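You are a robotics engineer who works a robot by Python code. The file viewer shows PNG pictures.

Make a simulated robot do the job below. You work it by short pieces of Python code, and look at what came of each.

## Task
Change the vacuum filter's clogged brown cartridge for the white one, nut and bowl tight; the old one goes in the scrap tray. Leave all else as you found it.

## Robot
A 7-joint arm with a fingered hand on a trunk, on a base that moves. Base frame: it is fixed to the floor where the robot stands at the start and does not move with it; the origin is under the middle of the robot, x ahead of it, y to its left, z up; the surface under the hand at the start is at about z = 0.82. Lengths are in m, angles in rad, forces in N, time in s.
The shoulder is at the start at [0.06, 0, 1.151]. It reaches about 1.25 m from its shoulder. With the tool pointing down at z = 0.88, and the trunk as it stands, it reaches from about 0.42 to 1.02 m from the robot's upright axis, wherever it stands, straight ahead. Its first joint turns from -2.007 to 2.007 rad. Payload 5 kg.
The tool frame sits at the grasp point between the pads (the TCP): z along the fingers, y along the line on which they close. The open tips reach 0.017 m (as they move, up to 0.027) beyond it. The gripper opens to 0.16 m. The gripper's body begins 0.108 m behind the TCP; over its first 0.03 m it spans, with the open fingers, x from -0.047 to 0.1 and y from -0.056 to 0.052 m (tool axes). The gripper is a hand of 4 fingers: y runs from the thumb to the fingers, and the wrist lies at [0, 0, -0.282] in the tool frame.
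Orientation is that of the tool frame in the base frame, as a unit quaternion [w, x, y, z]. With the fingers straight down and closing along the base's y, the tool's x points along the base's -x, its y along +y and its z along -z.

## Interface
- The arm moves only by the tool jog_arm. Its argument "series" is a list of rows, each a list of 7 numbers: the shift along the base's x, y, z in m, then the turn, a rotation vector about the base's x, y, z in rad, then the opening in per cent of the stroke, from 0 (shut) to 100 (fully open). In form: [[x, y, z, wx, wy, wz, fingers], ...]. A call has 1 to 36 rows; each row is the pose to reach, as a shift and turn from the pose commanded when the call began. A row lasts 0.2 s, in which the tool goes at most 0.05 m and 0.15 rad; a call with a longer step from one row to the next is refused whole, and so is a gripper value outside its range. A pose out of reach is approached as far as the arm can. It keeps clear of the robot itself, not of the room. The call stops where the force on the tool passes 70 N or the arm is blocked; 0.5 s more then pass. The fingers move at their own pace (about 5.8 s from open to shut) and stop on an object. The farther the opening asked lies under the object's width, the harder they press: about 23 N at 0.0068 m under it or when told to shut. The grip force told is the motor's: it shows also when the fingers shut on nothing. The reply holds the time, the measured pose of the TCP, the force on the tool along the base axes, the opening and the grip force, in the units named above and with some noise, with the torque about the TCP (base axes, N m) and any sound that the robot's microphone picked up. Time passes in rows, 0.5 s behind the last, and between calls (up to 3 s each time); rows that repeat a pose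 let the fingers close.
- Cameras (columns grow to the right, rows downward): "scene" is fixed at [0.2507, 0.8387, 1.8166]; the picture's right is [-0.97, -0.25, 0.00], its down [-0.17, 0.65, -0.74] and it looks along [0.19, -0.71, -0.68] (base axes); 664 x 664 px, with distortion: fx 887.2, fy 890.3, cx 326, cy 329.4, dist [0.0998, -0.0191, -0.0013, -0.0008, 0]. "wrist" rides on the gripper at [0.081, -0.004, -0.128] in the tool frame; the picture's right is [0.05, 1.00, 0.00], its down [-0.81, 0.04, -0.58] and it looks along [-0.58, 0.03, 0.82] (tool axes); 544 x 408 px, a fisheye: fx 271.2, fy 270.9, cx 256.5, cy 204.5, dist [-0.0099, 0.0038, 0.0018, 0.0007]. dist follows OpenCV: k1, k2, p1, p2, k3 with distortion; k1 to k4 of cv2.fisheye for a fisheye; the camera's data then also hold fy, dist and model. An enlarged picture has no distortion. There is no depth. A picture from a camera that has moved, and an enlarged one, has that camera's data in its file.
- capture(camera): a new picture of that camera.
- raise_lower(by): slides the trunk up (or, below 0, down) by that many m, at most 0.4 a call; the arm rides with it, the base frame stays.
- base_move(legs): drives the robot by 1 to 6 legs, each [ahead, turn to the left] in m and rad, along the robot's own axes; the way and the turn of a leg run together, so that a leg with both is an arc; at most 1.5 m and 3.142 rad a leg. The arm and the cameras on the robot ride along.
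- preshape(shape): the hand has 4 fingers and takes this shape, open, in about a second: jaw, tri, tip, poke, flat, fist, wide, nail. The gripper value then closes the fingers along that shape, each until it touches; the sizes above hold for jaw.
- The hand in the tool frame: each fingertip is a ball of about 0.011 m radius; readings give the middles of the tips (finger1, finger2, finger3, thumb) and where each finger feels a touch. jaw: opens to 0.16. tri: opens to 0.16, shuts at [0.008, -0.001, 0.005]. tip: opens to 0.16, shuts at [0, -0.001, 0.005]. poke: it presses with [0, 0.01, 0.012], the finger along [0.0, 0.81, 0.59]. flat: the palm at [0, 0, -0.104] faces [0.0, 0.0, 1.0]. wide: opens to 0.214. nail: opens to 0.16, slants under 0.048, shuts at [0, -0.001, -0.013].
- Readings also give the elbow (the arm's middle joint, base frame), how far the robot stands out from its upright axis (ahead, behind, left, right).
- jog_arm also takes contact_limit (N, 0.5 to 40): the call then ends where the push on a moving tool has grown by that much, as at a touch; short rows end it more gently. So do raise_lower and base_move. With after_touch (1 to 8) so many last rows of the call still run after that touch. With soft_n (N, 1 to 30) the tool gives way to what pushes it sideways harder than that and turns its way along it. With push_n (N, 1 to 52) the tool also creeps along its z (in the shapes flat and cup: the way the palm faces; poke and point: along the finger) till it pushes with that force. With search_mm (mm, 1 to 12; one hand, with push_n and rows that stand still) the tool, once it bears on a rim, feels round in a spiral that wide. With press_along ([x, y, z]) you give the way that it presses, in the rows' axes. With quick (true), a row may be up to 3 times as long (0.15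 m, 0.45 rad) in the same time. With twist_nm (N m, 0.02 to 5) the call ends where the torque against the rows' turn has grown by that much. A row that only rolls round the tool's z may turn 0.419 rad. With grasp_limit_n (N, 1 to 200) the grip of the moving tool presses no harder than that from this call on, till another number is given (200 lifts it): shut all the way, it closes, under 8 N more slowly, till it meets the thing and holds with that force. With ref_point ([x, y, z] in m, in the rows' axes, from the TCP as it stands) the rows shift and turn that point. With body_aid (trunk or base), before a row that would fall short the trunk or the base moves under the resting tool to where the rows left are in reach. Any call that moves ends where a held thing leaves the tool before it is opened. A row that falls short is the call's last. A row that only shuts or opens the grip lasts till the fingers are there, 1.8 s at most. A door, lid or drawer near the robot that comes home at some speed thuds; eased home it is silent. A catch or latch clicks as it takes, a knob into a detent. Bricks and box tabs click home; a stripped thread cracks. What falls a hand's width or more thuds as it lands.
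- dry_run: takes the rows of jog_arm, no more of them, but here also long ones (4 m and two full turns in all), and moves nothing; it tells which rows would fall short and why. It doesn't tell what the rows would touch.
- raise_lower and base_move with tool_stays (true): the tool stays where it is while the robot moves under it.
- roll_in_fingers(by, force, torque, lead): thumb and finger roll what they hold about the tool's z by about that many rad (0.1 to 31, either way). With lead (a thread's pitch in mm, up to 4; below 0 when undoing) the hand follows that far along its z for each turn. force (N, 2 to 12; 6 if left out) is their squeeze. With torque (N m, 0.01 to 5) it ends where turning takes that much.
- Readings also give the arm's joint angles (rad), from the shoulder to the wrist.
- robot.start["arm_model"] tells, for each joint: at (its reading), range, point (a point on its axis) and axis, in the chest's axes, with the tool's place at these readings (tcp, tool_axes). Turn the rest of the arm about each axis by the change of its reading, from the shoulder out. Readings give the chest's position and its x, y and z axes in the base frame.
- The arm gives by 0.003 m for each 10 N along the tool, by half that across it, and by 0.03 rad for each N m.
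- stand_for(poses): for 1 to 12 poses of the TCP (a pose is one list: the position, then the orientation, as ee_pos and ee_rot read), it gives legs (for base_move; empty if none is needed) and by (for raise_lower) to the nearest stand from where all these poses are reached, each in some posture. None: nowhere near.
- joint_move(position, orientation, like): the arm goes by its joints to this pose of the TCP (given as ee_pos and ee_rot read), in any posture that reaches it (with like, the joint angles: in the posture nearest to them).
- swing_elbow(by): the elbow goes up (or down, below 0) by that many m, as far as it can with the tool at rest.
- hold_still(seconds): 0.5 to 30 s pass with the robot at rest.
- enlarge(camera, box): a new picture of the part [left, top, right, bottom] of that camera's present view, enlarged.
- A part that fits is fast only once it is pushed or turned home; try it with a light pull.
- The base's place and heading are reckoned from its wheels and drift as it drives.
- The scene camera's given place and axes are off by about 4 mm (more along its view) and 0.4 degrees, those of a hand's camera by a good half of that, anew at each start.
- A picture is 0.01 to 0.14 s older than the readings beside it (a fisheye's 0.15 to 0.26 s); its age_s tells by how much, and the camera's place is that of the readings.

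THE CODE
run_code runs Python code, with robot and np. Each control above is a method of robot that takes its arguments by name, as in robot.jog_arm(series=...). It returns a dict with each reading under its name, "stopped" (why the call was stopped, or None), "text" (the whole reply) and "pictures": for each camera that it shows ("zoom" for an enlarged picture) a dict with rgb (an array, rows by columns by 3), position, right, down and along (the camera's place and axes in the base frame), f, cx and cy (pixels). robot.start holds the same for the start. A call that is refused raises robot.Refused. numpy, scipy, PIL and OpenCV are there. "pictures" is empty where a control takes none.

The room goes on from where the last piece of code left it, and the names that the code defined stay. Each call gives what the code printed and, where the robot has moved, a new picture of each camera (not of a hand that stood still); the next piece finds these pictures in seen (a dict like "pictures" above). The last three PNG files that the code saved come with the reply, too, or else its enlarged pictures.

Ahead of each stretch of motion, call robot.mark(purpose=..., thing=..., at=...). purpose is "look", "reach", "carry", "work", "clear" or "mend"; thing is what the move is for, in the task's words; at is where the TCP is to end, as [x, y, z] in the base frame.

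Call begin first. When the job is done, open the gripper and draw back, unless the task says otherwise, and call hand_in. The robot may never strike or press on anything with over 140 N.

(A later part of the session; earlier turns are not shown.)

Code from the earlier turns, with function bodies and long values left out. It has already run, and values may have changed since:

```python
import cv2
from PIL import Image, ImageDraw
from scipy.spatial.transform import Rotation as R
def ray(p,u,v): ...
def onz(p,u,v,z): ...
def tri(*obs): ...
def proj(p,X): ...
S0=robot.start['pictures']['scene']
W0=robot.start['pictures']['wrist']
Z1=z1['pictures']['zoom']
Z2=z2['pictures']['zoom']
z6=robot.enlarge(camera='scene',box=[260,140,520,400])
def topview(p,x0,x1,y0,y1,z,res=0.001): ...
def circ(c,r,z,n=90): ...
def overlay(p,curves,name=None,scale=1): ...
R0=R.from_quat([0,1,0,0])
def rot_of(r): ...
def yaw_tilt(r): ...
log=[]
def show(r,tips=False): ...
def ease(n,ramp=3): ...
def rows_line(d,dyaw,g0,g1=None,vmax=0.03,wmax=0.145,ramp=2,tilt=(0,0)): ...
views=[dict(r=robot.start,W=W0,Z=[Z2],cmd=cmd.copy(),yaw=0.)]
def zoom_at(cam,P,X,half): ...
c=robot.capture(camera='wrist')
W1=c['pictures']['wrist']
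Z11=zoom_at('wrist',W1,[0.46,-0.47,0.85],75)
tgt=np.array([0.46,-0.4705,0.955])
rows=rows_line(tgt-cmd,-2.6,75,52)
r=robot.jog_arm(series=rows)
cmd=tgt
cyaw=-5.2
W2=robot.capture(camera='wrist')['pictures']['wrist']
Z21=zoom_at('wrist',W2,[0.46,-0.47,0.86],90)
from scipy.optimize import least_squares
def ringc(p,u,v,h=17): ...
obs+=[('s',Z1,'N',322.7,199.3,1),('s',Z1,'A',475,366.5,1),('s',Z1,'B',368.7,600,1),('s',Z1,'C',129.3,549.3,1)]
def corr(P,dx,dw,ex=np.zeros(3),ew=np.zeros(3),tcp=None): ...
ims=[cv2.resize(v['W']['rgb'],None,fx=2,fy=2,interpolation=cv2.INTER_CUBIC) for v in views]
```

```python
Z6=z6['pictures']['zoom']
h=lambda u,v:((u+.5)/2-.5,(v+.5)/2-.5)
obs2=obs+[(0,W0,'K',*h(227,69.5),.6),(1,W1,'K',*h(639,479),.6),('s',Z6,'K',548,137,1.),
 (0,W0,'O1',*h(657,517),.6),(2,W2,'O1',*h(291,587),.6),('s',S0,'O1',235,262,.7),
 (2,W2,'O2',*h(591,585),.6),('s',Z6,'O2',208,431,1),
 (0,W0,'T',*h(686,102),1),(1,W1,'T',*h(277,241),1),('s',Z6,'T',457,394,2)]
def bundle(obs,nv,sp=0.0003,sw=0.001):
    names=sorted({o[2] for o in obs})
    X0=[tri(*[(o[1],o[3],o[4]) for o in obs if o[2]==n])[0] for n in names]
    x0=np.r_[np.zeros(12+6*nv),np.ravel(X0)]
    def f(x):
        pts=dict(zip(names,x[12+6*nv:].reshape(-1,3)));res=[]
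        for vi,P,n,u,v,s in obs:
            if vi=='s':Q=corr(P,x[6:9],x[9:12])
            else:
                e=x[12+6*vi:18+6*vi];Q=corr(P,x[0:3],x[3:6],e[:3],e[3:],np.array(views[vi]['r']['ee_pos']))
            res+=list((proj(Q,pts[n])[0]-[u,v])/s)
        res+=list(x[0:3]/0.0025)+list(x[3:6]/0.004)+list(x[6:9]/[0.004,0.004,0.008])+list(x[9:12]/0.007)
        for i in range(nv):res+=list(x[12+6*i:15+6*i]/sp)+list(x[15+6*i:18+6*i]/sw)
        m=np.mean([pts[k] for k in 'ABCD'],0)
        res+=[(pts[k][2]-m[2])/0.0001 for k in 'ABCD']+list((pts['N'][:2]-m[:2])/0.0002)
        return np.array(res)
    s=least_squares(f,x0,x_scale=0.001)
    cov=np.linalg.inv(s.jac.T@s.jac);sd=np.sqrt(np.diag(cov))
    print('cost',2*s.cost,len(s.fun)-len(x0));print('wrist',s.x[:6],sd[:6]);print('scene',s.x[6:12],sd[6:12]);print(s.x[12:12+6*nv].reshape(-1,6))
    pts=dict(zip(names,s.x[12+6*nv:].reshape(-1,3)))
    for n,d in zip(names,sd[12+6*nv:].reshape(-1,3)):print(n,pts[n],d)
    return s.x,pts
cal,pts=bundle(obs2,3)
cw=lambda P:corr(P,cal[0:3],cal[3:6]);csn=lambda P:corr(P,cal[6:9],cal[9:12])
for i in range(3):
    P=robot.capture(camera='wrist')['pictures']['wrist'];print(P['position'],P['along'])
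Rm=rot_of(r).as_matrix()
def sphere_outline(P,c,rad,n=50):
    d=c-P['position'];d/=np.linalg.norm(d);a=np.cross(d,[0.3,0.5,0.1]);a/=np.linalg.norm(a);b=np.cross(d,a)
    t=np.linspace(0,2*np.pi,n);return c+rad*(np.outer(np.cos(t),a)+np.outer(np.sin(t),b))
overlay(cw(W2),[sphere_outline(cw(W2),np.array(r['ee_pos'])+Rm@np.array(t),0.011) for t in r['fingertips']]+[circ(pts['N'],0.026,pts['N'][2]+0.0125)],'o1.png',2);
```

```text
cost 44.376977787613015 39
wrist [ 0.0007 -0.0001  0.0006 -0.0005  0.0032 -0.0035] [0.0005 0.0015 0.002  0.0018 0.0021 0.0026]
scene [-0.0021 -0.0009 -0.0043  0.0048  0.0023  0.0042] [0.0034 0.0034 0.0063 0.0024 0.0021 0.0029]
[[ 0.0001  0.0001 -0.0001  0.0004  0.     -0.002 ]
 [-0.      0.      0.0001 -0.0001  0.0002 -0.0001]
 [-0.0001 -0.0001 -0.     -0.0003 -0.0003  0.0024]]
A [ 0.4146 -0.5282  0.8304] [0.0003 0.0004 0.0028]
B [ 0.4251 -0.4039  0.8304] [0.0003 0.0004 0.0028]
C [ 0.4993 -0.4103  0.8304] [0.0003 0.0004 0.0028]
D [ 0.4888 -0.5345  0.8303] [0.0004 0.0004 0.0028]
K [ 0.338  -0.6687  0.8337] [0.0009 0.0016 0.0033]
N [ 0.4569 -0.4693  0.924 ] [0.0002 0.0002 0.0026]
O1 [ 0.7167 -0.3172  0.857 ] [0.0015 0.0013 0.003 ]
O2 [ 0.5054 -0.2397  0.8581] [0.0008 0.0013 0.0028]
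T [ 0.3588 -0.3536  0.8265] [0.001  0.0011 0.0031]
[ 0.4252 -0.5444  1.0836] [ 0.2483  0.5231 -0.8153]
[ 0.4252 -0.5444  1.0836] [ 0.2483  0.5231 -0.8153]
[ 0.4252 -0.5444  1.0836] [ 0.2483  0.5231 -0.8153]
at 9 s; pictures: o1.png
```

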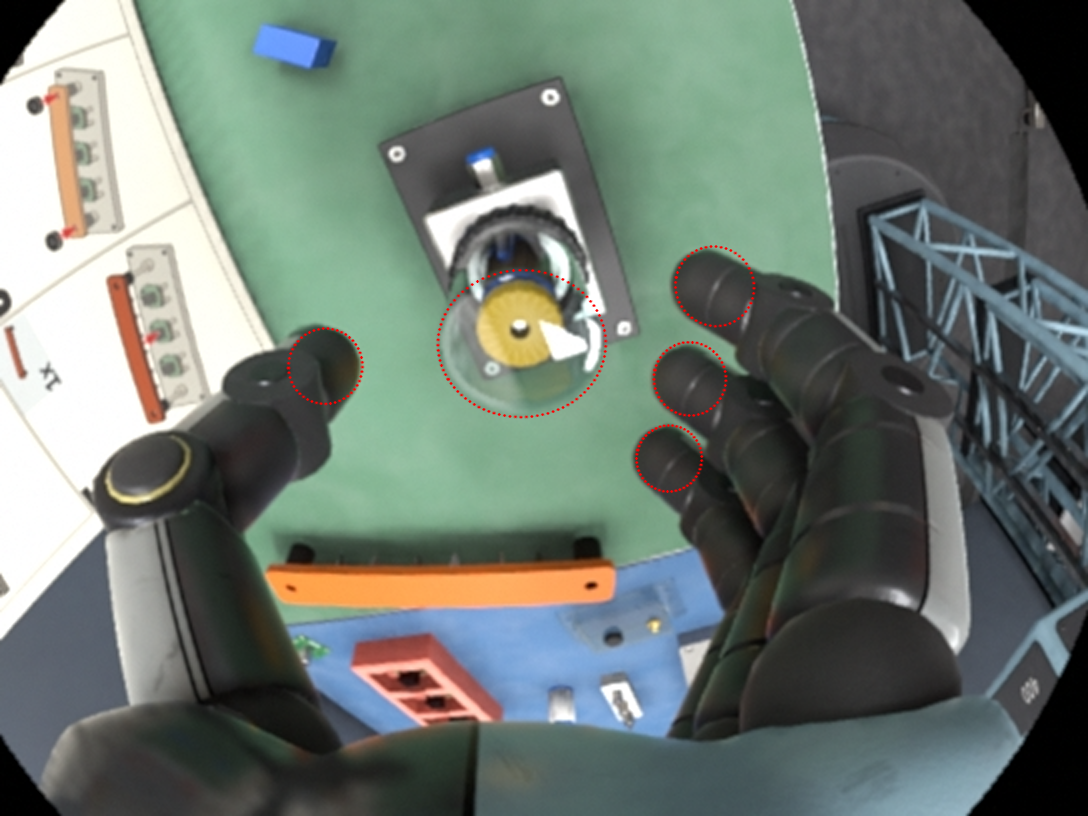

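```python
AX=pts['N'][:2].copy()
tgt=np.array([*AX,0.899])
robot.mark(purpose='reach',thing='filter bowl',at=tgt.tolist())
rows=rows_line(tgt-cmd,0,52,42,vmax=0.014)
rows+=[rows[-1][:6]+[0]]
r=robot.jog_arm(series=rows);cmd=tgt
show(r,True)
Zs=zoom_at('scene',S0,[0.46,-0.47,0.89],55)
```

```text
t 13.9 pos [0.4568, -0.4697, 0.8988] yaw 1.082 tilt [0.0034 0.0021] F [-1.0, -0.6, 0.3] T [0.06, 0.1, 0.08] gap 0.032 gf 23.0 q [0.41, 0.693, -0.595, 1.937, 0.595, 0.695, 2.26] stopped None
time_s: 13.9
ee_pos: [0.4568, -0.4697, 0.8988]
ee_rot: [0.0, -0.515, 0.857, 0.002]
ft_force: [-1.0, -0.6, 0.3]
ft_torque: [0.06, 0.1, 0.08]
finger_gap: 0.032
grip_force: 23.0
shape: jaw
fingertips: [[0.0305, 0.0112, 0.0072], [-0.0002, 0.0328, 0.0074], [-0.0304, 0.018, 0.0057], [-0.0001, -0.034, 0.0039]]
touch: [[0.0226, 0.0087, 0.015], [-0.0013, 0.0254, 0.0074], [-0.0241, 0.013, 0.0102], [0.0012, -0.0251, 0.0037]]
joint angles: [0.41, 0.693, -0.595, 1.937, 0.595, 0.695, 2.26]
elbow: [0.369, -0.1583, 1.5107]
joints allow a turn about the tool's z of: [1.222, -6.283]
trunk travel left (down, up): [-0.506, 0.484]
robot x, y, heading: [-0.0037, 0.0031, 0.001]
stands out: [0.539, 0.31, 0.35, 0.571]
chest position: [-0.0002, 0.0001, 1.1505]
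chest axes: [[1.0, 0.0, -0.0001], [0.0, 1.0, 0.0002], [0.0001, -0.0002, 1.0]]
at 14 s; pictures: scene, wrist, 023_zoom.png
```

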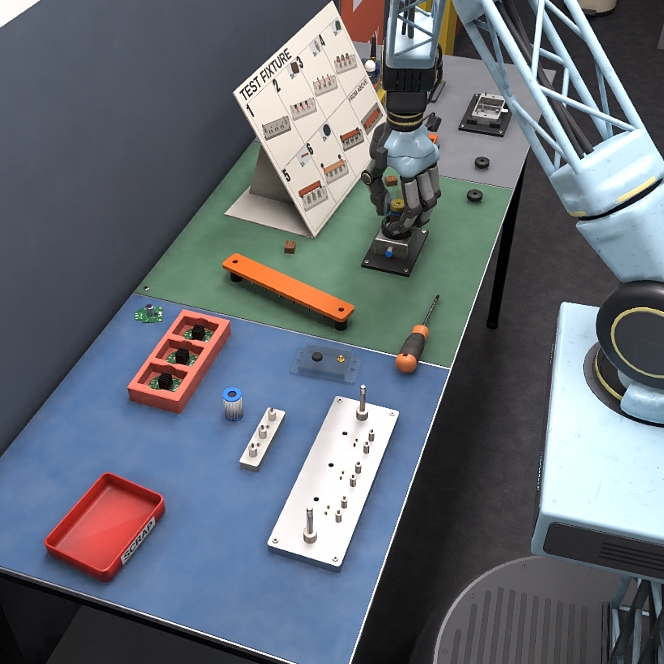

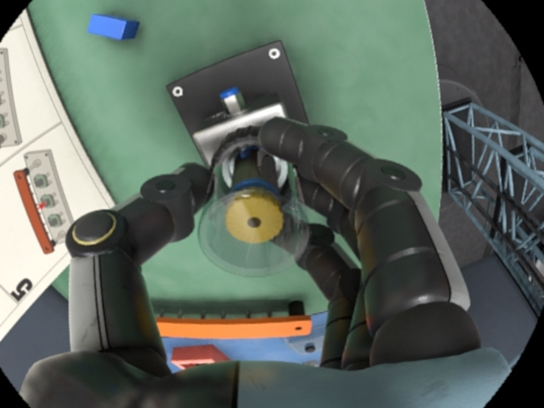

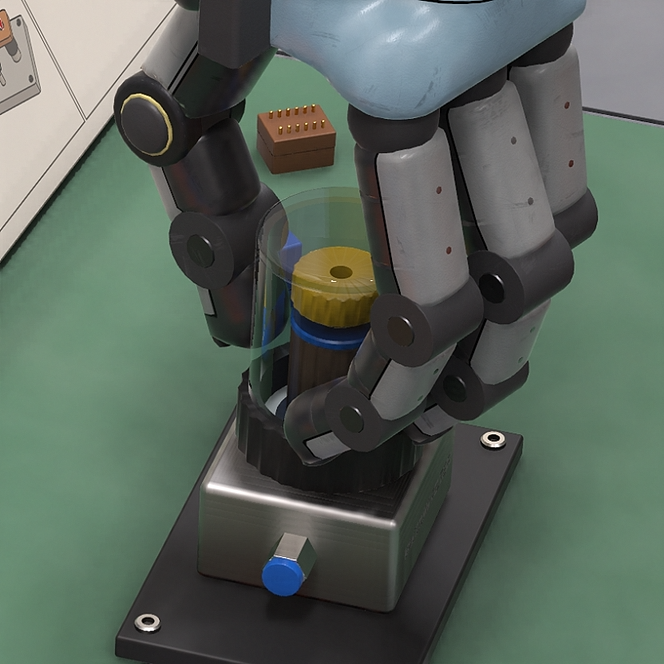

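```python
robot.mark(purpose='work',thing='filter bowl',at=[*AX,0.901])
Za=robot.enlarge(camera='wrist',box=[180,100,330,280])['pictures']['zoom']
rows=rows_line([0,0,0.0003],1.0,0,0,wmax=0.14)
r=robot.jog_arm(series=rows,twist_nm=2.0)
show(r,True)
Zb=robot.enlarge(camera='wrist',box=[180,100,330,280])['pictures']['zoom']
Zs=zoom_at('scene',S0,[0.46,-0.47,0.89],55)
```

```text
t 16.2 pos [0.4573, -0.4692, 0.898] yaw 2.078 tilt [-0.0014  0.0055] F [-0.4, 0.1, -3.0] T [-0.04, 0.09, -0.06] gap 0.0317 gf 23.5 q [0.576, 0.637, -0.368, 1.936, 0.361, 0.637, 1.461] stopped None
time_s: 16.2
ee_pos: [0.4573, -0.4692, 0.898]
ee_rot: [0.002, 0.862, -0.507, -0.002]
ft_force: [-0.4, 0.1, -3.0]
ft_torque: [-0.04, 0.09, -0.06]
finger_gap: 0.0317
grip_force: 23.5
shape: jaw
fingertips: [[0.0305, 0.0112, 0.0072], [-0.0002, 0.0328, 0.0074], [-0.0304, 0.018, 0.0057], [-0.0001, -0.034, 0.0039]]
touch: [[0.0248, 0.0085, 0.0157], [-0.0003, 0.0249, 0.0065], [-0.0239, 0.0142, 0.0129], [0.0006, -0.0251, 0.0047]]
joint angles: [0.576, 0.637, -0.368, 1.936, 0.361, 0.637, 1.461]
elbow: [0.328, -0.1923, 1.5259]
joints allow a turn about the tool's z of: [2.094, -5.585]
trunk travel left (down, up): [-0.506, 0.484]
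robot x, y, heading: [-0.0037, 0.0031, 0.001]
stands out: [0.54, 0.31, 0.35, 0.565]
chest position: [-0.0001, -0.0, 1.1504]
chest axes: [[1.0, 0.0001, -0.0002], [-0.0001, 1.0, 0.0003], [0.0002, -0.0003, 1.0]]
at 16 s; pictures: scene, wrist, 025_zoom.png, 027_zoom.png, 028_zoom.png
```

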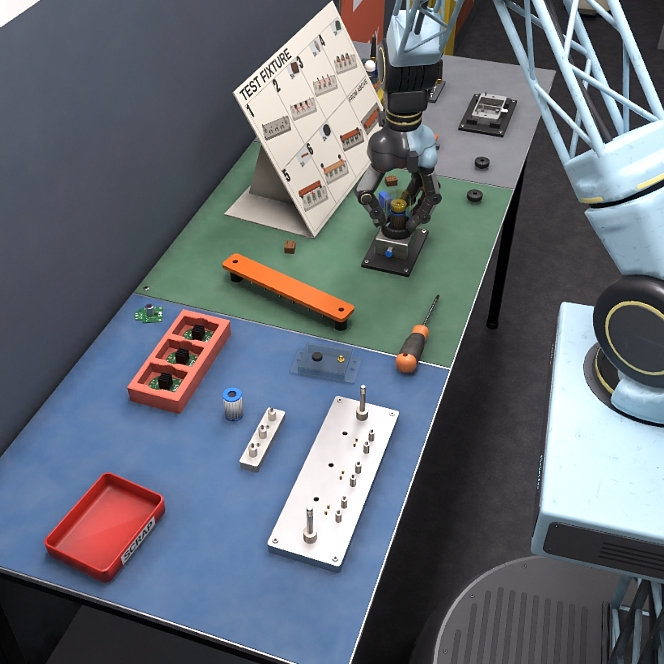

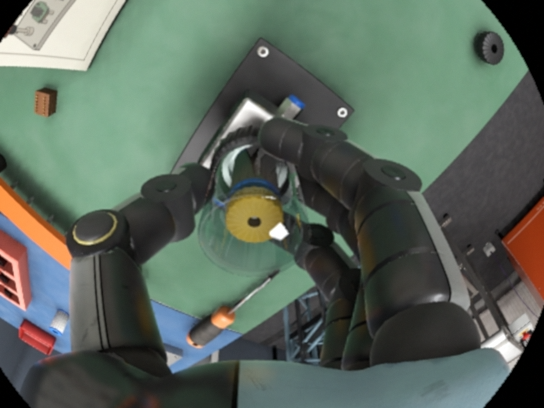

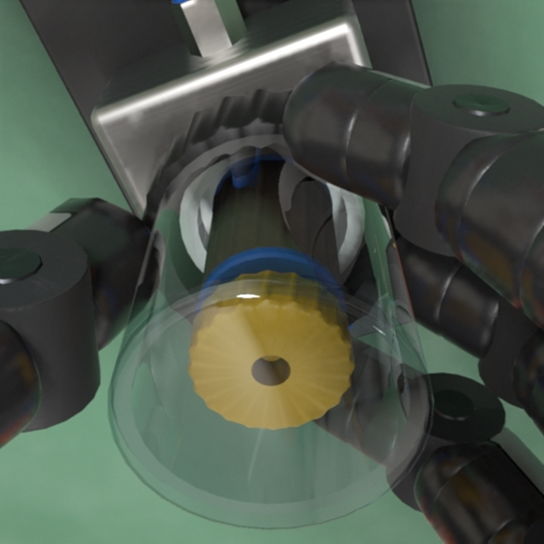

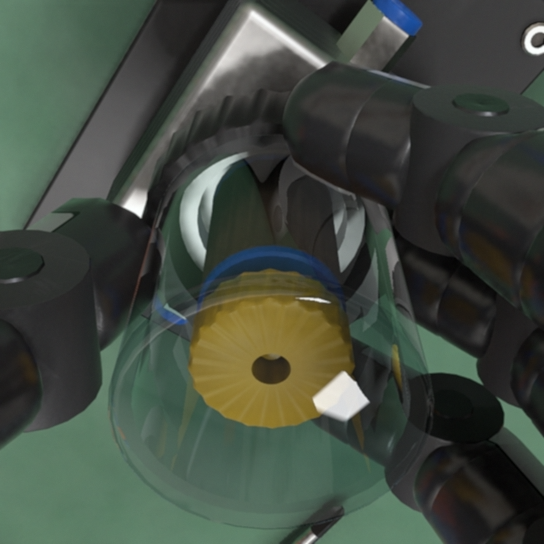

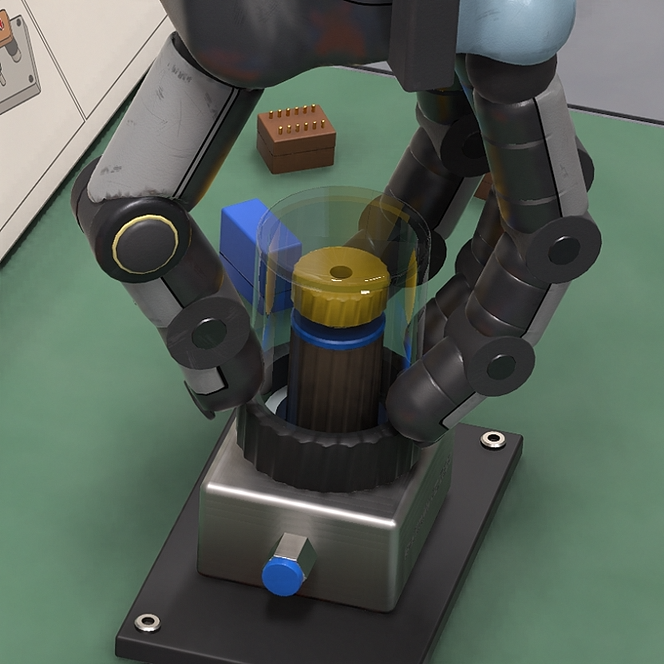

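```python
cyaw=-4.2
rows=rows_line([0,0,0],5.2,0,0,wmax=0.3)
print(robot.dry_run(series=rows)['text'])
r=robot.jog_arm(series=rows,push_n=3,press_along=[0,0,1],twist_nm=1.2)
show(r,True)
Zs=zoom_at('scene',S0,[0.46,-0.47,0.89],55)
Zb=robot.enlarge(camera='wrist',box=[180,100,330,280])['pictures']['zoom']
```

```text
every row is in reach
fingertips at the last pose, as now bent (base frame): [[0.431, -0.489, 0.893], [0.429, -0.451, 0.893], [0.458, -0.434, 0.894], [0.485, -0.488, 0.896]]
t 21.8 pos [0.456, -0.4695, 0.9] yaw 1.003 tilt [ 0.0027 -0.0008] F [-1.9, -1.1, -3.4] T [0.03, 0.15, -0.05] gap 0.0317 gf 22.9 q [1.506, 0.792, 0.845, 1.936, -0.826, 0.808, -2.768] stopped None
time_s: 21.8
ee_pos: [0.456, -0.4695, 0.9]
ee_rot: [0.001, -0.481, 0.877, 0.001]
ft_force: [-1.9, -1.1, -3.4]
ft_torque: [0.03, 0.15, -0.05]
finger_gap: 0.0317
grip_force: 22.9
shape: jaw
fingertips: [[0.0305, 0.0112, 0.0072], [-0.0002, 0.0328, 0.0074], [-0.0304, 0.018, 0.0057], [-0.0001, -0.034, 0.0039]]
touch: [[0.0238, 0.0089, 0.0155], [-0.0003, 0.0249, 0.0068], [-0.0241, 0.0145, 0.0127], [0.0, -0.0245, 0.0033]]
joint angles: [1.506, 0.792, 0.845, 1.936, -0.826, 0.808, -2.768]
elbow: [0.1164, -0.3713, 1.482]
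joints allow a turn about the tool's z of: [6.283, -0.524]
trunk travel left (down, up): [-0.506, 0.484]
robot x, y, heading: [-0.0037, 0.0031, 0.001]
stands out: [0.537, 0.31, 0.35, 0.569]
chest position: [-0.0001, -0.0002, 1.1505]
chest axes: [[1.0, -0.0001, -0.0002], [0.0001, 1.0, 0.0004], [0.0002, -0.0004, 1.0]]
at 22 s; pictures: scene, wrist, 032_zoom.png, 033_zoom.png
```

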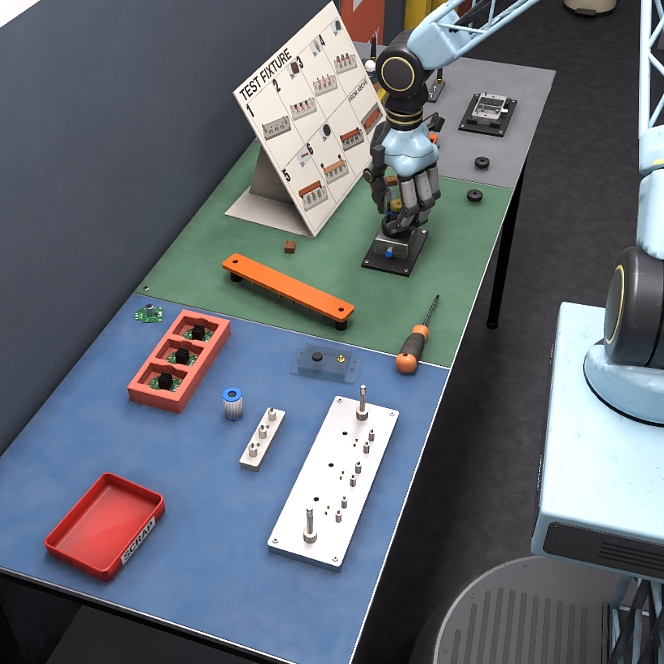

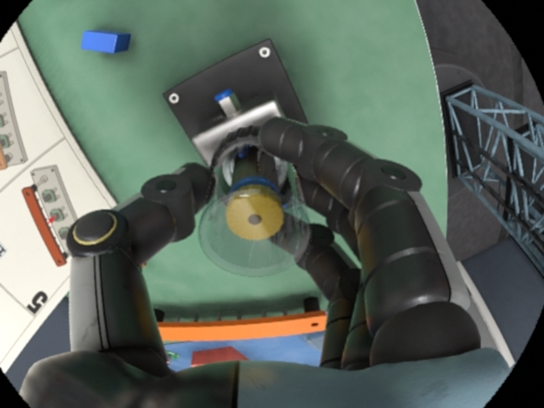

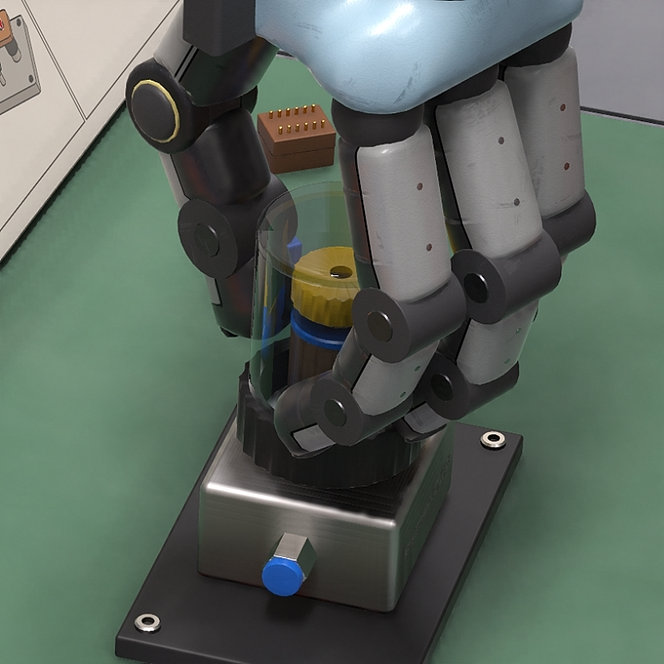

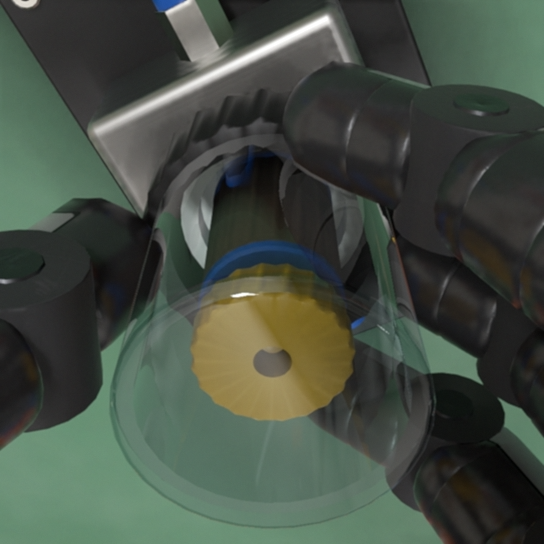

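```python
def tcp_cam(P=None):
    # tool pose from the wrist camera's place (less noisy than ee_pos)
    if P is None:P=robot.capture(camera='wrist')['pictures']['wrist']
    M=np.stack([P['right'],P['down'],P['along']],1);U,_,Vt=np.linalg.svd(M);M=U@Vt
    Rt=M@CM.T;pos=P['position']-Rt@CP
    D=Rt@R0.as_matrix().T
    return pos,np.arctan2(D[1,0]-D[0,1],D[0,0]+D[1,1]),np.array([-D[1,2],D[0,2]]),Rt
def update_mount():
    global CM,CP
    Ms=[];Ps=[]
    for q in [robot.start]+log:
        if 'wrist' in q['pictures']:
            P=q['pictures']['wrist'];Rm=rot_of(q).as_matrix()
            Ms.append(Rm.T@np.stack([P['right'],P['down'],P['along']],1));Ps.append(Rm.T@(P['position']-np.array(q['ee_pos'])))
    U,_,Vt=np.linalg.svd(np.mean(Ms,0));CM=U@Vt;CP=np.mean(Ps,0);return len(Ps),CP
print(update_mount(), r['pictures'].keys())
cyaw=1.0
rows=[[0,0,0,0,0,0,42]]+rows_line([0,0,0],-6.2,42,42,wmax=0.38)
rows+=[rows[-1][:6]+[0]]
r=robot.jog_arm(series=rows);cyaw=-5.2
show(r,True)
```

```text
(1, array([ 0.0816, -0.0054, -0.1295])) dict_keys([])
t 31.1 pos [0.4575, -0.4693, 0.9025] yaw 1.085 tilt [0.0014 0.0055] F [-2.7, -1.0, -0.4] T [-0.03, 0.16, 0.03] gap 0.031 gf 23.3 q [0.349, 0.714, -0.674, 1.936, 0.66, 0.728, 2.21] stopped None
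time_s: 31.1
ee_pos: [0.4575, -0.4693, 0.9025]
ee_rot: [-0.002, -0.516, 0.856, 0.002]
ft_force: [-2.7, -1.0, -0.4]
ft_torque: [-0.03, 0.16, 0.03]
finger_gap: 0.031
grip_force: 23.3
shape: jaw
fingertips: [[0.0302, 0.0143, 0.0067], [-0.0004, 0.0337, 0.0059], [-0.0306, 0.016, 0.0057], [0.0003, -0.0327, 0.0043]]
touch: [[0.0238, 0.0117, 0.0148], [-0.0004, 0.0259, 0.006], [-0.0234, 0.0113, 0.0061], [0.0007, -0.0244, 0.0047]]
joint angles: [0.349, 0.714, -0.674, 1.936, 0.66, 0.728, 2.21]
elbow: [0.3834, -0.1481, 1.5021]
joints allow a turn about the tool's z of: [1.222, -6.283]
trunk travel left (down, up): [-0.506, 0.484]
robot x, y, heading: [-0.0037, 0.0031, 0.001]
stands out: [0.54, 0.31, 0.35, 0.571]
chest position: [-0.0004, 0.0001, 1.1504]
chest axes: [[1.0, -0.0001, 0.0], [0.0001, 1.0, 0.0002], [0.0, -0.0002, 1.0]]
at 31 s; pictures: scene, wrist
```

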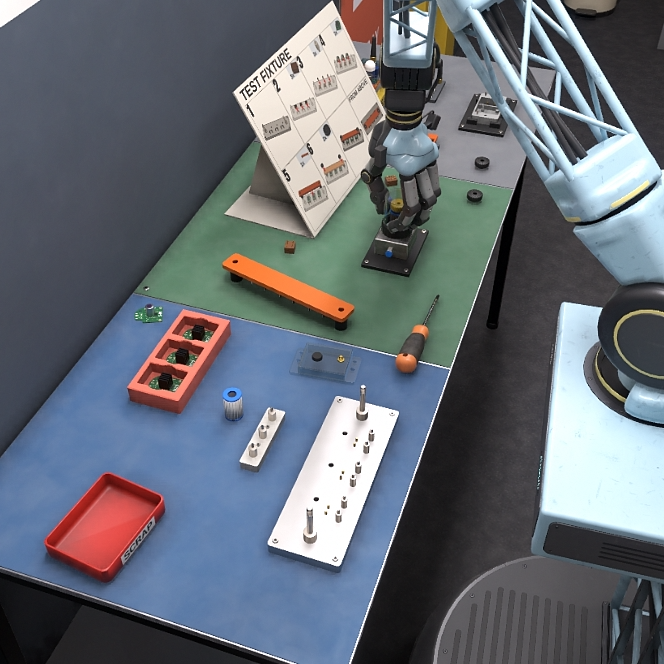

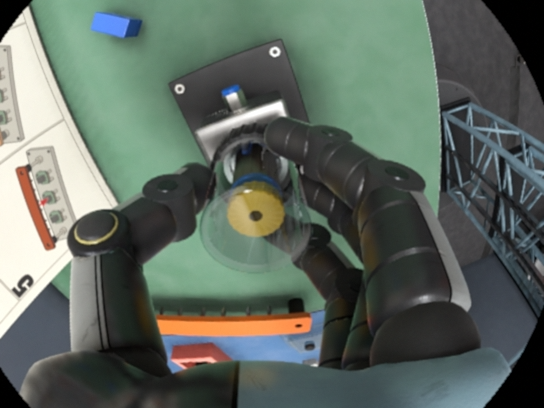

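```python
mounts=[(v['r'],v['W']) for v in views]
def update_mount(r=None):
    global CM,CP
    P=None
    if r is not None:
        P=robot.capture(camera='wrist')['pictures']['wrist'];mounts.append((r,P))
    Ms=[];Ps=[]
    for q,Pq in mounts:
        Rm=rot_of(q).as_matrix()
        Ms.append(Rm.T@np.stack([Pq['right'],Pq['down'],Pq['along']],1));Ps.append(Rm.T@(Pq['position']-np.array(q['ee_pos'])))
    U,_,Vt=np.linalg.svd(np.mean(Ms,0));CM=U@Vt;CP=np.mean(Ps,0);return P
def st(r,full=False):
    show(r)
    P=update_mount(r);p,y,t,_=tcp_cam(P)
    print('   by camera place: pos',p,'yaw %.4f'%y,'tilt',t)
    for l in r['text'].split('\n'):
        if full or not l.split(':')[0] in ('time_s','ee_pos','ee_rot','ft_force','ft_torque','finger_gap','grip_force','joint angles','elbow','trunk travel left (down, up)','robot x, y, heading','stands out','chest position','chest axes'):print('   ',l)
    return P
st(r)
for k in range(2):
    r=robot.jog_arm(series=rows_line([0,0,0],3.1,0,0,wmax=0.3),push_n=3,press_along=[0,0,1],twist_nm=1.2);cyaw+=3.1
    st(r)
    if r['stopped'] or r['ee_pos'][2]>0.9075:break
Zs=zoom_at('scene',S0,[0.46,-0.47,0.89],55)
Zb=robot.enlarge(camera='wrist',box=[180,100,330,280])['pictures']['zoom']
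```

```text
t 31.1 pos [0.4575, -0.4693, 0.9025] yaw 1.085 tilt [0.0014 0.0055] F [-2.7, -1.0, -0.4] T [-0.03, 0.16, 0.03] gap 0.031 gf 23.3 q [0.349, 0.714, -0.674, 1.936, 0.66, 0.728, 2.21] stopped None
   by camera place: pos [ 0.4574 -0.4691  0.9028] yaw 1.0850 tilt [0.0018 0.0029]
    shape: jaw
    fingertips: [[0.0302, 0.0143, 0.0067], [-0.0004, 0.0337, 0.0059], [-0.0306, 0.016, 0.0057], [0.0003, -0.0327, 0.0043]]
    touch: [[0.0238, 0.0117, 0.0148], [-0.0004, 0.0259, 0.006], [-0.0234, 0.0113, 0.0061], [0.0007, -0.0244, 0.0047]]
    joints allow a turn about the tool's z of: [1.222, -6.283]
t 35.0 pos [0.4563, -0.4664, 0.9036] yaw -2.096 tilt [ 0.0065 -0.0032] F [-4.8, 7.1, -1.1] T [0.12, -0.01, -0.04] gap 0.0306 gf 22.8 q [0.927, 0.599, 0.072, 1.939, -0.061, 0.611, -0.293] stopped None
   by camera place: pos [ 0.4566 -0.4677  0.9039] yaw -2.0969 tilt [ 0.0078 -0.0022]
    shape: jaw
    fingertips: [[0.0301, 0.0126, 0.0073], [-0.0007, 0.0333, 0.0069], [-0.0299, 0.0153, 0.0063], [-0.0002, -0.0332, 0.0041]]
    touch: [[0.0242, 0.0105, 0.0161], [-0.0004, 0.0247, 0.0057], [-0.0229, 0.0099, 0.0057], [-0.0003, -0.0237, 0.0041]]
    joints allow a turn about the tool's z of: [4.189, -3.491]
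t 38.7 pos [0.4576, -0.4706, 0.9045] yaw 1.006 tilt [0.0008 0.0027] F [-3.5, 0.0, -1.3] T [-0.04, 0.12, -0.07] gap 0.0306 gf 23.1 q [1.468, 0.759, 0.791, 1.936, -0.77, 0.782, -2.808] stopped None
   by camera place: pos [ 0.4569 -0.4706  0.9046] yaw 1.0039 tilt [-0.0005  0.0031]
    shape: jaw
    fingertips: [[0.0298, 0.0143, 0.0071], [-0.0001, 0.0339, 0.0066], [-0.03, 0.0164, 0.0058], [0.0002, -0.0333, 0.0031]]
    touch: [[0.0243, 0.0111, 0.0158], [0.0001, 0.0259, 0.0061], [-0.0237, 0.0112, 0.0065], [-0.0005, -0.0228, 0.0034]]
    joints allow a turn about the tool's z of: [6.283, -0.524]
at 39 s; pictures: scene, wrist, 042_zoom.png, 043_zoom.png
```

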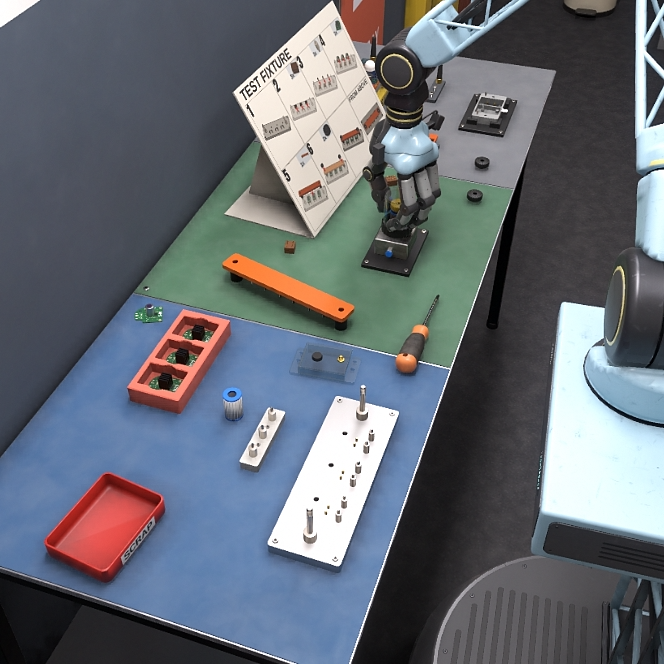

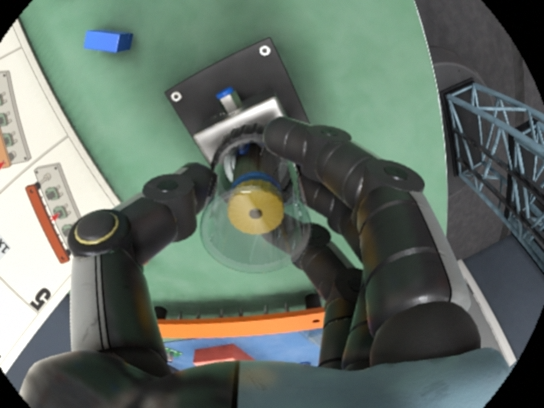

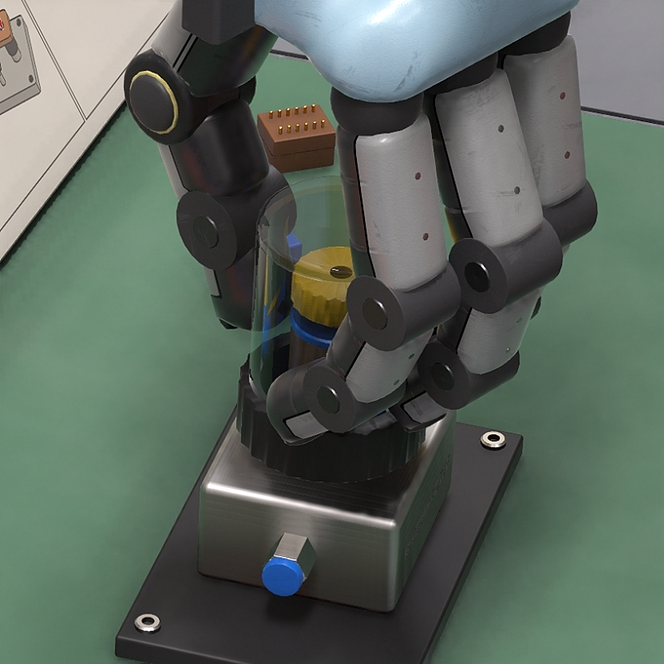

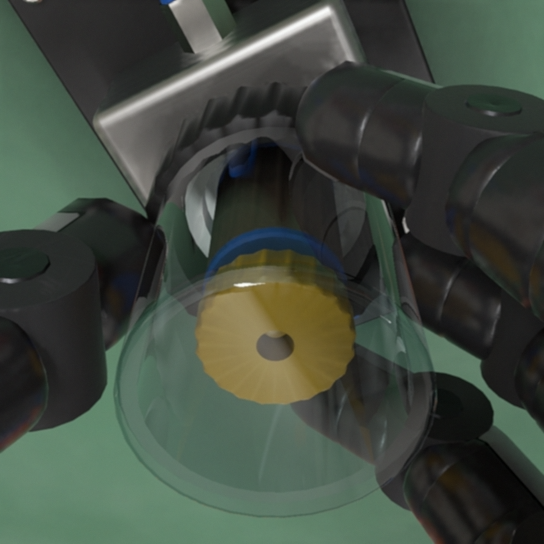

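```python
r=robot.jog_arm(series=rows_line([0,0,0],0.42,0,0,wmax=0.12),push_n=5,press_along=[0,0,1],twist_nm=1.2);cyaw+=0.42
st(r);
```

```text
t 40.2 pos [0.458, -0.4702, 0.9046] yaw 1.415 tilt [0.0002 0.0028] F [0.8, 3.3, -5.6] T [0.07, -0.02, -0.03] gap 0.0308 gf 23.0 q [1.639, 0.932, 1.073, 1.937, -1.037, 0.965, -3.03] stopped None
   by camera place: pos [ 0.4582 -0.4702  0.9042] yaw 1.4169 tilt [-0.0025  0.0038]
    shape: jaw
    fingertips: [[0.0296, 0.0132, 0.0071], [-0.0001, 0.0339, 0.0066], [-0.03, 0.0164, 0.0058], [0.0002, -0.0333, 0.0031]]
    touch: [[0.023, 0.0096, 0.0071], [0.0004, 0.0266, 0.006], [-0.0234, 0.0104, 0.0063], [0.0007, -0.0229, 0.0039]]
    joints allow a turn about the tool's z of: [6.283, 0.0]
at 40 s; pictures: scene, wrist
```

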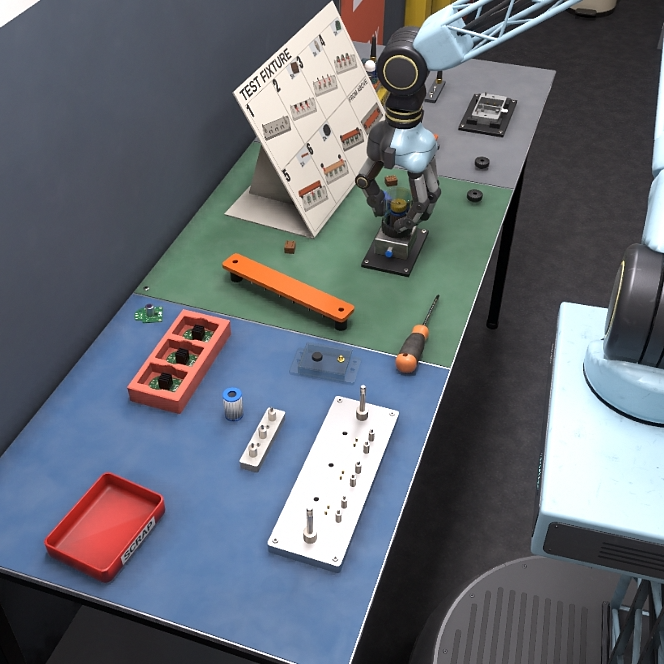

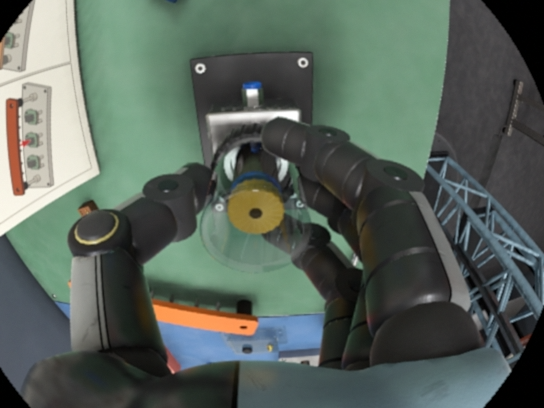

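```python
def rewind(dyaw,gopen,shift=(0,0,0),close=0,wmax=0.38):
    s=[float(a) for a in shift];sg=np.sign(dyaw)
    rows=[[0,0,0,0,0,0,gopen],[*s,0,0,float(sg*0.08),gopen]]
    for q in rows_line([0,0,0],dyaw-sg*0.08,gopen,gopen,wmax=wmax,ramp=1):rows.append([*s,0,0,float(q[5]+sg*0.08),gopen])
    if close is not None: rows+=[rows[-1][:6]+[close]]
    return rows
r=robot.jog_arm(series=rewind(-6.22,42,(-0.0005,0.0007,-0.001)));cyaw-=6.22
st(r);z0=r['ee_pos'][2]
for k in range(2):
    r=robot.jog_arm(series=rows_line([0,0,0],2.9,0,0,wmax=0.25),push_n=4,press_along=[0,0,1],twist_nm=1.2);cyaw+=2.9
    st(r)
    if r['stopped'] or r['ee_pos'][2]>z0+0.004:break
Zs=zoom_at('scene',S0,[0.46,-0.47,0.89],55)
Zb=robot.enlarge(camera='wrist',box=[180,100,330,280])['pictures']['zoom']
```

```text
t 50.2 pos [0.4585, -0.4689, 0.9048] yaw 1.485 tilt [0.0045 0.0069] F [-1.6, 0.9, 0.1] T [0.01, 0.08, 0.02] gap 0.032 gf 15.9 q [0.567, 0.63, -0.379, 1.934, 0.363, 0.651, 2.054] stopped None
   by camera place: pos [ 0.4568 -0.4696  0.9053] yaw 1.4825 tilt [0.0036 0.0075]
    shape: jaw
    fingertips: [[0.0293, 0.0154, 0.0055], [0.0, 0.033, 0.0056], [-0.0296, 0.0127, 0.0065], [-0.0005, -0.034, 0.0046]]
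    touch: [[0.0238, 0.0102, 0.0059], [-0.0001, 0.0244, 0.0058], [-0.0227, 0.0084, 0.0069], [-0.0002, -0.0245, 0.0039]]
    joints allow a turn about the tool's z of: [1.571, -6.283]
t 53.8 pos [0.4565, -0.4687, 0.9063] yaw -1.896 tilt [-0.0021 -0.004 ] F [-2.9, 1.3, -5.3] T [-0.02, -0.08, -0.07] gap 0.0312 gf 22.6 q [1.108, 0.611, 0.302, 1.943, -0.295, 0.627, -0.293] stopped None
   by camera place: pos [ 0.4551 -0.4683  0.9052] yaw -1.8962 tilt [-0.0019 -0.0039]
    shape: jaw
    fingertips: [[0.0302, 0.014, 0.0056], [0.0, 0.033, 0.0056], [-0.03, 0.0117, 0.0065], [-0.0005, -0.034, 0.0046]]
    touch: [[0.0233, 0.01, 0.006], [0.0, 0.0248, 0.0055], [-0.0225, 0.0081, 0.0075], [0.0003, -0.024, 0.0047]]
    joints allow a turn about the tool's z of: [4.363, -3.316]
t 57.2 pos [0.4577, -0.4688, 0.9079] yaw 0.999 tilt [0.0016 0.0054] F [0.6, 1.1, -3.8] T [0.04, 0.07, -0.02] gap 0.031 gf 22.7 q [1.553, 0.824, 0.923, 1.936, -0.885, 0.862, -2.714] stopped None
   by camera place: pos [ 0.4569 -0.4703  0.9081] yaw 0.9988 tilt [0.0027 0.0056]
    shape: jaw
    fingertips: [[0.0302, 0.014, 0.0056], [0.0, 0.033, 0.0056], [-0.03, 0.0117, 0.0065], [-0.0005, -0.034, 0.0046]]
    touch: [[0.023, 0.0101, 0.0061], [0.0003, 0.0253, 0.006], [-0.024, 0.0096, 0.0063], [-0.0001, -0.0235, 0.0038]]
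    joints allow a turn about the tool's z of: [6.283, -0.524]
at 57 s; pictures: scene, wrist, 054_zoom.png, 055_zoom.png
```

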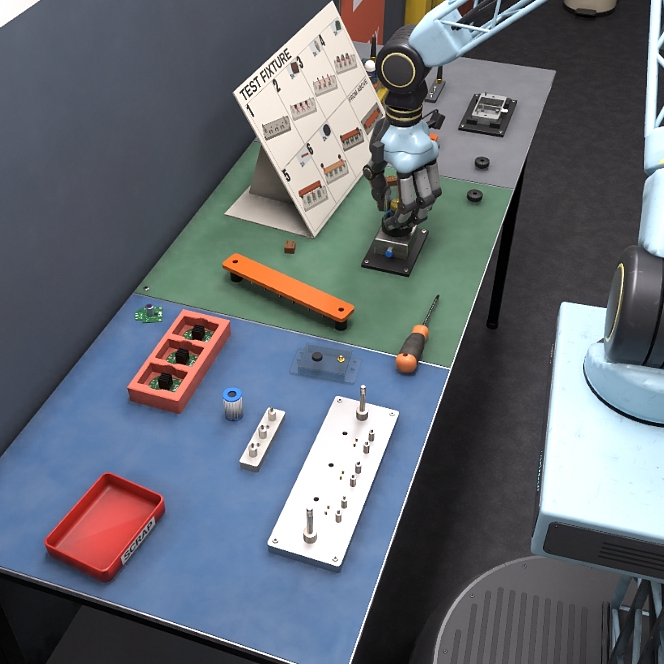

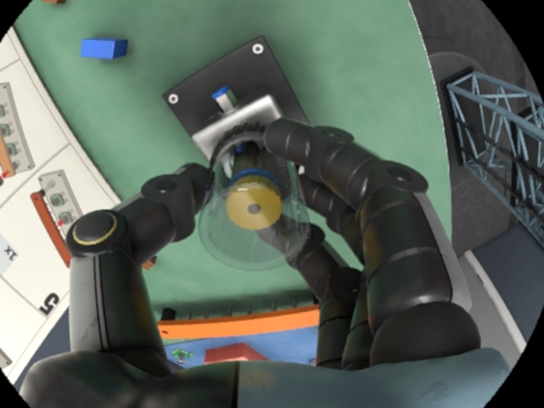

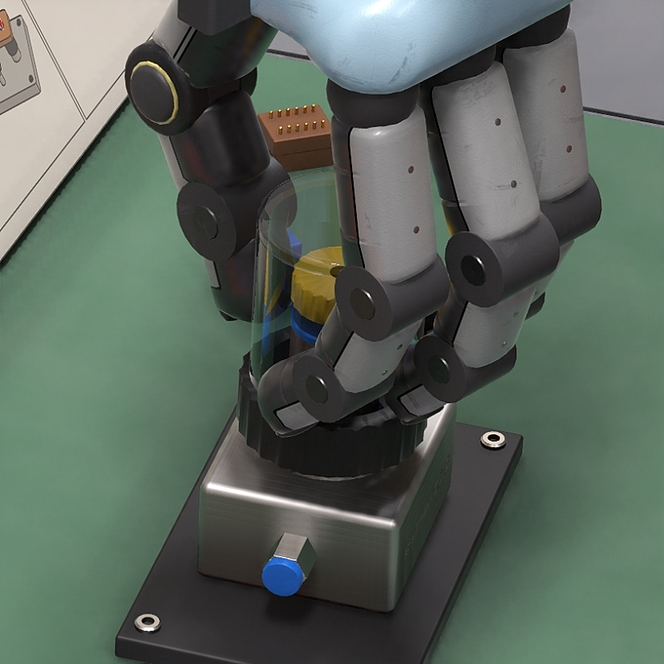

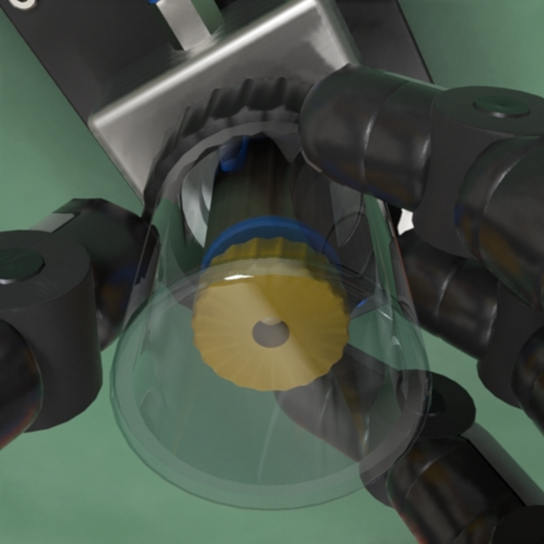

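```python
z0=r['ee_pos'][2]
r=robot.jog_arm(series=rows_line([0,0,0],0.36,0,0,wmax=0.12),push_n=4,press_along=[0,0,1],twist_nm=1.2);cyaw+=0.36
st(r);undone=6.2+6.62+6.16
if r['ee_pos'][2]<z0+0.003 and r['ft_force'][2]<-2:
    r=robot.jog_arm(series=rewind(-6.16,42,(0,0.0003,-0.0015)));cyaw-=6.16
    st(r);z0=r['ee_pos'][2]
    for k in range(2):
        r=robot.jog_arm(series=rows_line([0,0,0],3.05,0,0,wmax=0.25),push_n=4,press_along=[0,0,1],twist_nm=1.2);cyaw+=3.05;undone+=3.05
        st(r)
        if r['stopped'] or r['ee_pos'][2]>z0+0.004:break
print(cyaw,undone)
Zs=zoom_at('scene',S0,[0.46,-0.47,0.89],55)
Zb=robot.enlarge(camera='wrist',box=[180,100,330,280])['pictures']['zoom']
```

```text
t 58.7 pos [0.457, -0.4691, 0.9089] yaw 1.361 tilt [-0.  0.] F [0.4, -0.4, -1.0] T [-0.01, 0.03, 0.02] gap 0.0307 gf 15.5 q [1.6, 0.867, 0.998, 1.939, -0.951, 0.904, -3.032] stopped None
   by camera place: pos [ 0.4565 -0.4685  0.91  ] yaw 1.3603 tilt [0.0016 0.0001]
    shape: jaw
    fingertips: [[0.0302, 0.014, 0.0056], [0.0, 0.033, 0.0056], [-0.029, 0.0131, 0.0074], [-0.0005, -0.034, 0.0046]]
    touch: [[0.0226, 0.0098, 0.006], [0.0, 0.0245, 0.0063], [-0.0228, 0.0085, 0.0075], [0.0004, -0.0237, 0.0041]]
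    joints allow a turn about the tool's z of: [6.283, -0.175]
1.3599999999999999 18.98
at 59 s; pictures: scene, wrist, 059_zoom.png, 060_zoom.png
```

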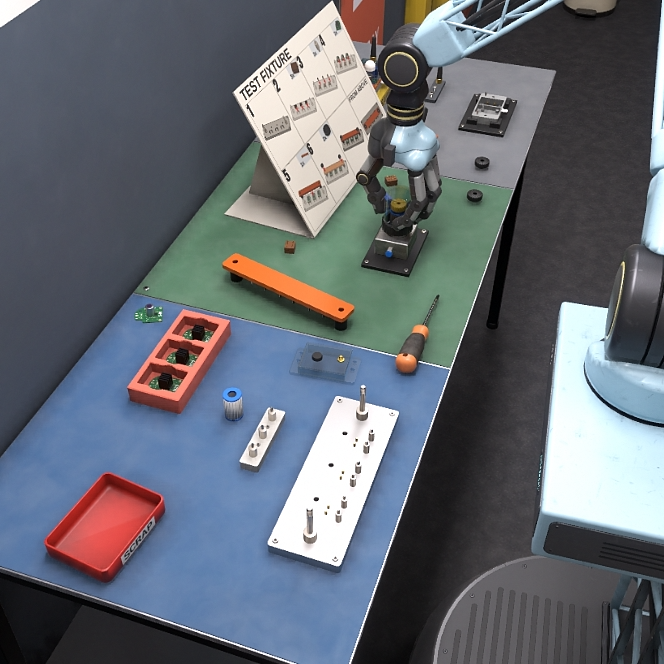

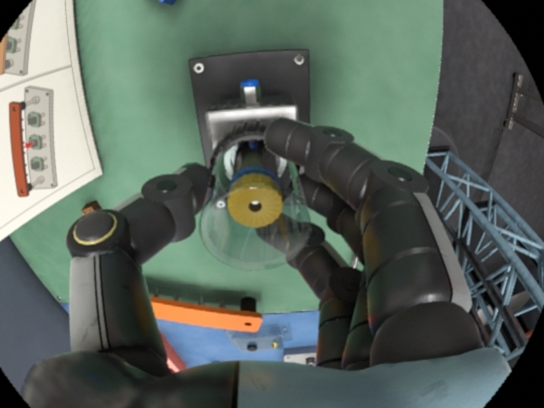

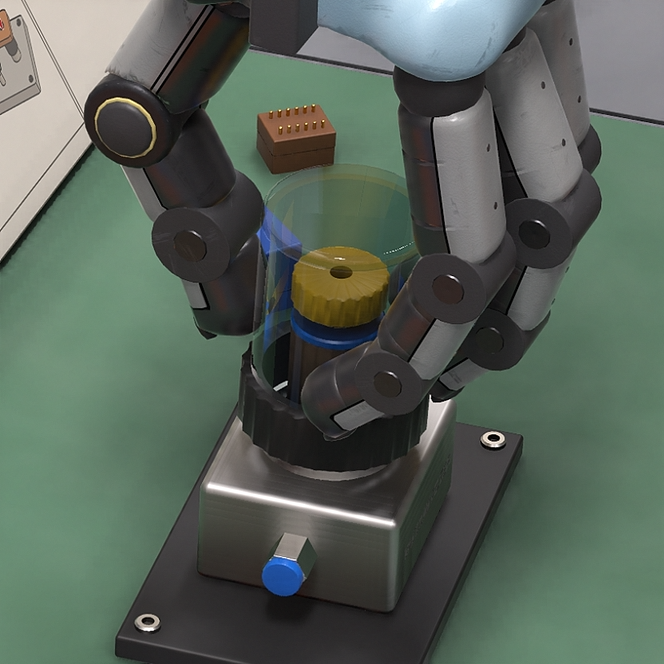

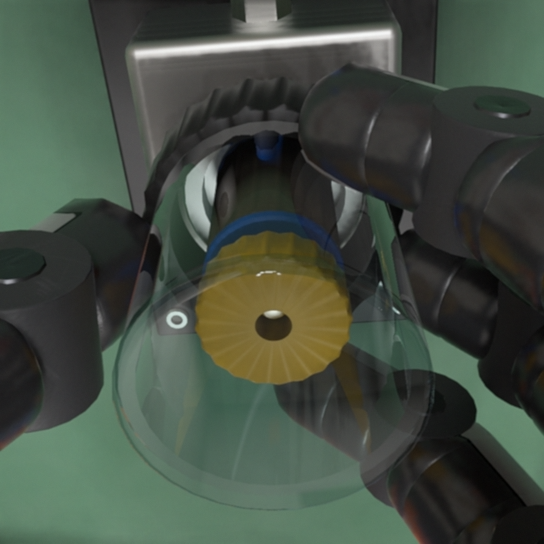

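```python
BOWL=np.array([0.435,-0.325])
robot.mark(purpose='carry',thing='filter bowl',at=[*BOWL,0.861])
r=robot.jog_arm(series=rows_line([0,0,0.016],0,0,0,vmax=0.005),contact_limit=6)
P=st(r)
from scipy.interpolate import PchipInterpolator
from scipy.ndimage import gaussian_filter1d
def path_rows(p0,wps,g0,vmax=0.035,wmax=0.14,smooth=0.9,ramp=2):
    # wps: (x,y,z,dyaw from start,grip[,speed]); a flowing path with rounded corners
    Q=np.array([[*p0,0,g0]]+[list(w[:5]) for w in wps],float)
    dur=[max(np.linalg.norm(Q[i+1,:3]-Q[i,:3])/(wps[i][5] if len(wps[i])>5 else vmax),abs(Q[i+1,3]-Q[i,3])/wmax,0.3) for i in range(len(wps))]
    T=np.r_[0,np.cumsum(dur)];pad=1.5
    t=np.arange(-pad-4,T[-1]+pad+4,0.02)
    Y=np.stack([np.interp(t,T,Q[:,j]) for j in range(5)],1)
    Y=gaussian_filter1d(Y,smooth/0.02,axis=0,mode='nearest')
    n=int(np.ceil(T[-1]+2*pad));ts=np.linspace(-pad,T[-1]+pad,n+1)[1:]
    Z=np.stack([np.interp(ts,t,Y[:,j]) for j in range(5)],1);Z[-1]=Q[-1]
    return [[*map(float,z[:3]-Q[0,:3]),0.,0.,float(z[3]),float(np.clip(z[4],0,100))] for z in Z]
if not r['stopped'] and abs(r['ft_force'][2])<2:
    p0=tcp_cam(P)[0]
    rows=path_rows(p0,[(*AX,0.995,-0.2,0,0.018),(0.44,-0.37,0.99,-0.7,0,0.03),(*BOWL,0.93,-1.1,0,0.025),(*BOWL,0.873,-1.36,0,0.02)],0)
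    print(len(rows))
    r=robot.jog_arm(series=rows);cyaw-=1.36
    P=st(r)
Zs=zoom_at('scene',S0,[0.46,-0.47,0.89],55)
Zs2=zoom_at('scene',S0,[*BOWL,0.86],55)
```

```text
t 60.4 pos [0.4561, -0.4684, 0.926] yaw 1.358 tilt [-0.  0.] F [-1.0, -0.5, -0.5] T [0.0, 0.02, -0.02] gap 0.0307 gf 16.2 q [1.646, 0.887, 1.075, 1.936, -0.976, 0.963, -3.012] stopped None
   by camera place: pos [ 0.457  -0.4684  0.9253] yaw 1.3590 tilt [ 0.0012 -0.0001]
    shape: jaw
    fingertips: [[0.0302, 0.014, 0.0056], [0.0, 0.033, 0.0056], [-0.029, 0.0131, 0.0074], [-0.0005, -0.034, 0.0046]]
    touch: [[0.0237, 0.01, 0.0064], [-0.0002, 0.0251, 0.0059], [-0.0228, 0.0083, 0.0073], [0.0004, -0.0234, 0.0036]]
    joints allow a turn about the tool's z of: [6.283, -0.175]
17
t 64.1 pos [0.4358, -0.3254, 0.8728] yaw 0.006 tilt [0.002 0.002] F [-0.2, 0.1, 0.1] T [-0.01, -0.01, -0.02] gap 0.0309 gf 16.6 q [1.318, 0.637, 0.712, 2.241, -0.834, 0.552, -1.531] stopped None
   by camera place: pos [ 0.4344 -0.3255  0.8725] yaw 0.0053 tilt [0.0001 0.0012]
    shape: jaw
    fingertips: [[0.0302, 0.014, 0.0056], [0.0, 0.033, 0.0056], [-0.029, 0.0131, 0.0074], [-0.0005, -0.034, 0.0046]]
    touch: [[0.0222, 0.0099, 0.0058], [-0.0002, 0.0244, 0.0063], [-0.0231, 0.0087, 0.0071], [-0.0002, -0.0239, 0.0047]]
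    joints allow a turn about the tool's z of: [6.283, -1.745]
at 64 s; pictures: scene, wrist, 066_zoom.png, 067_zoom.png
```

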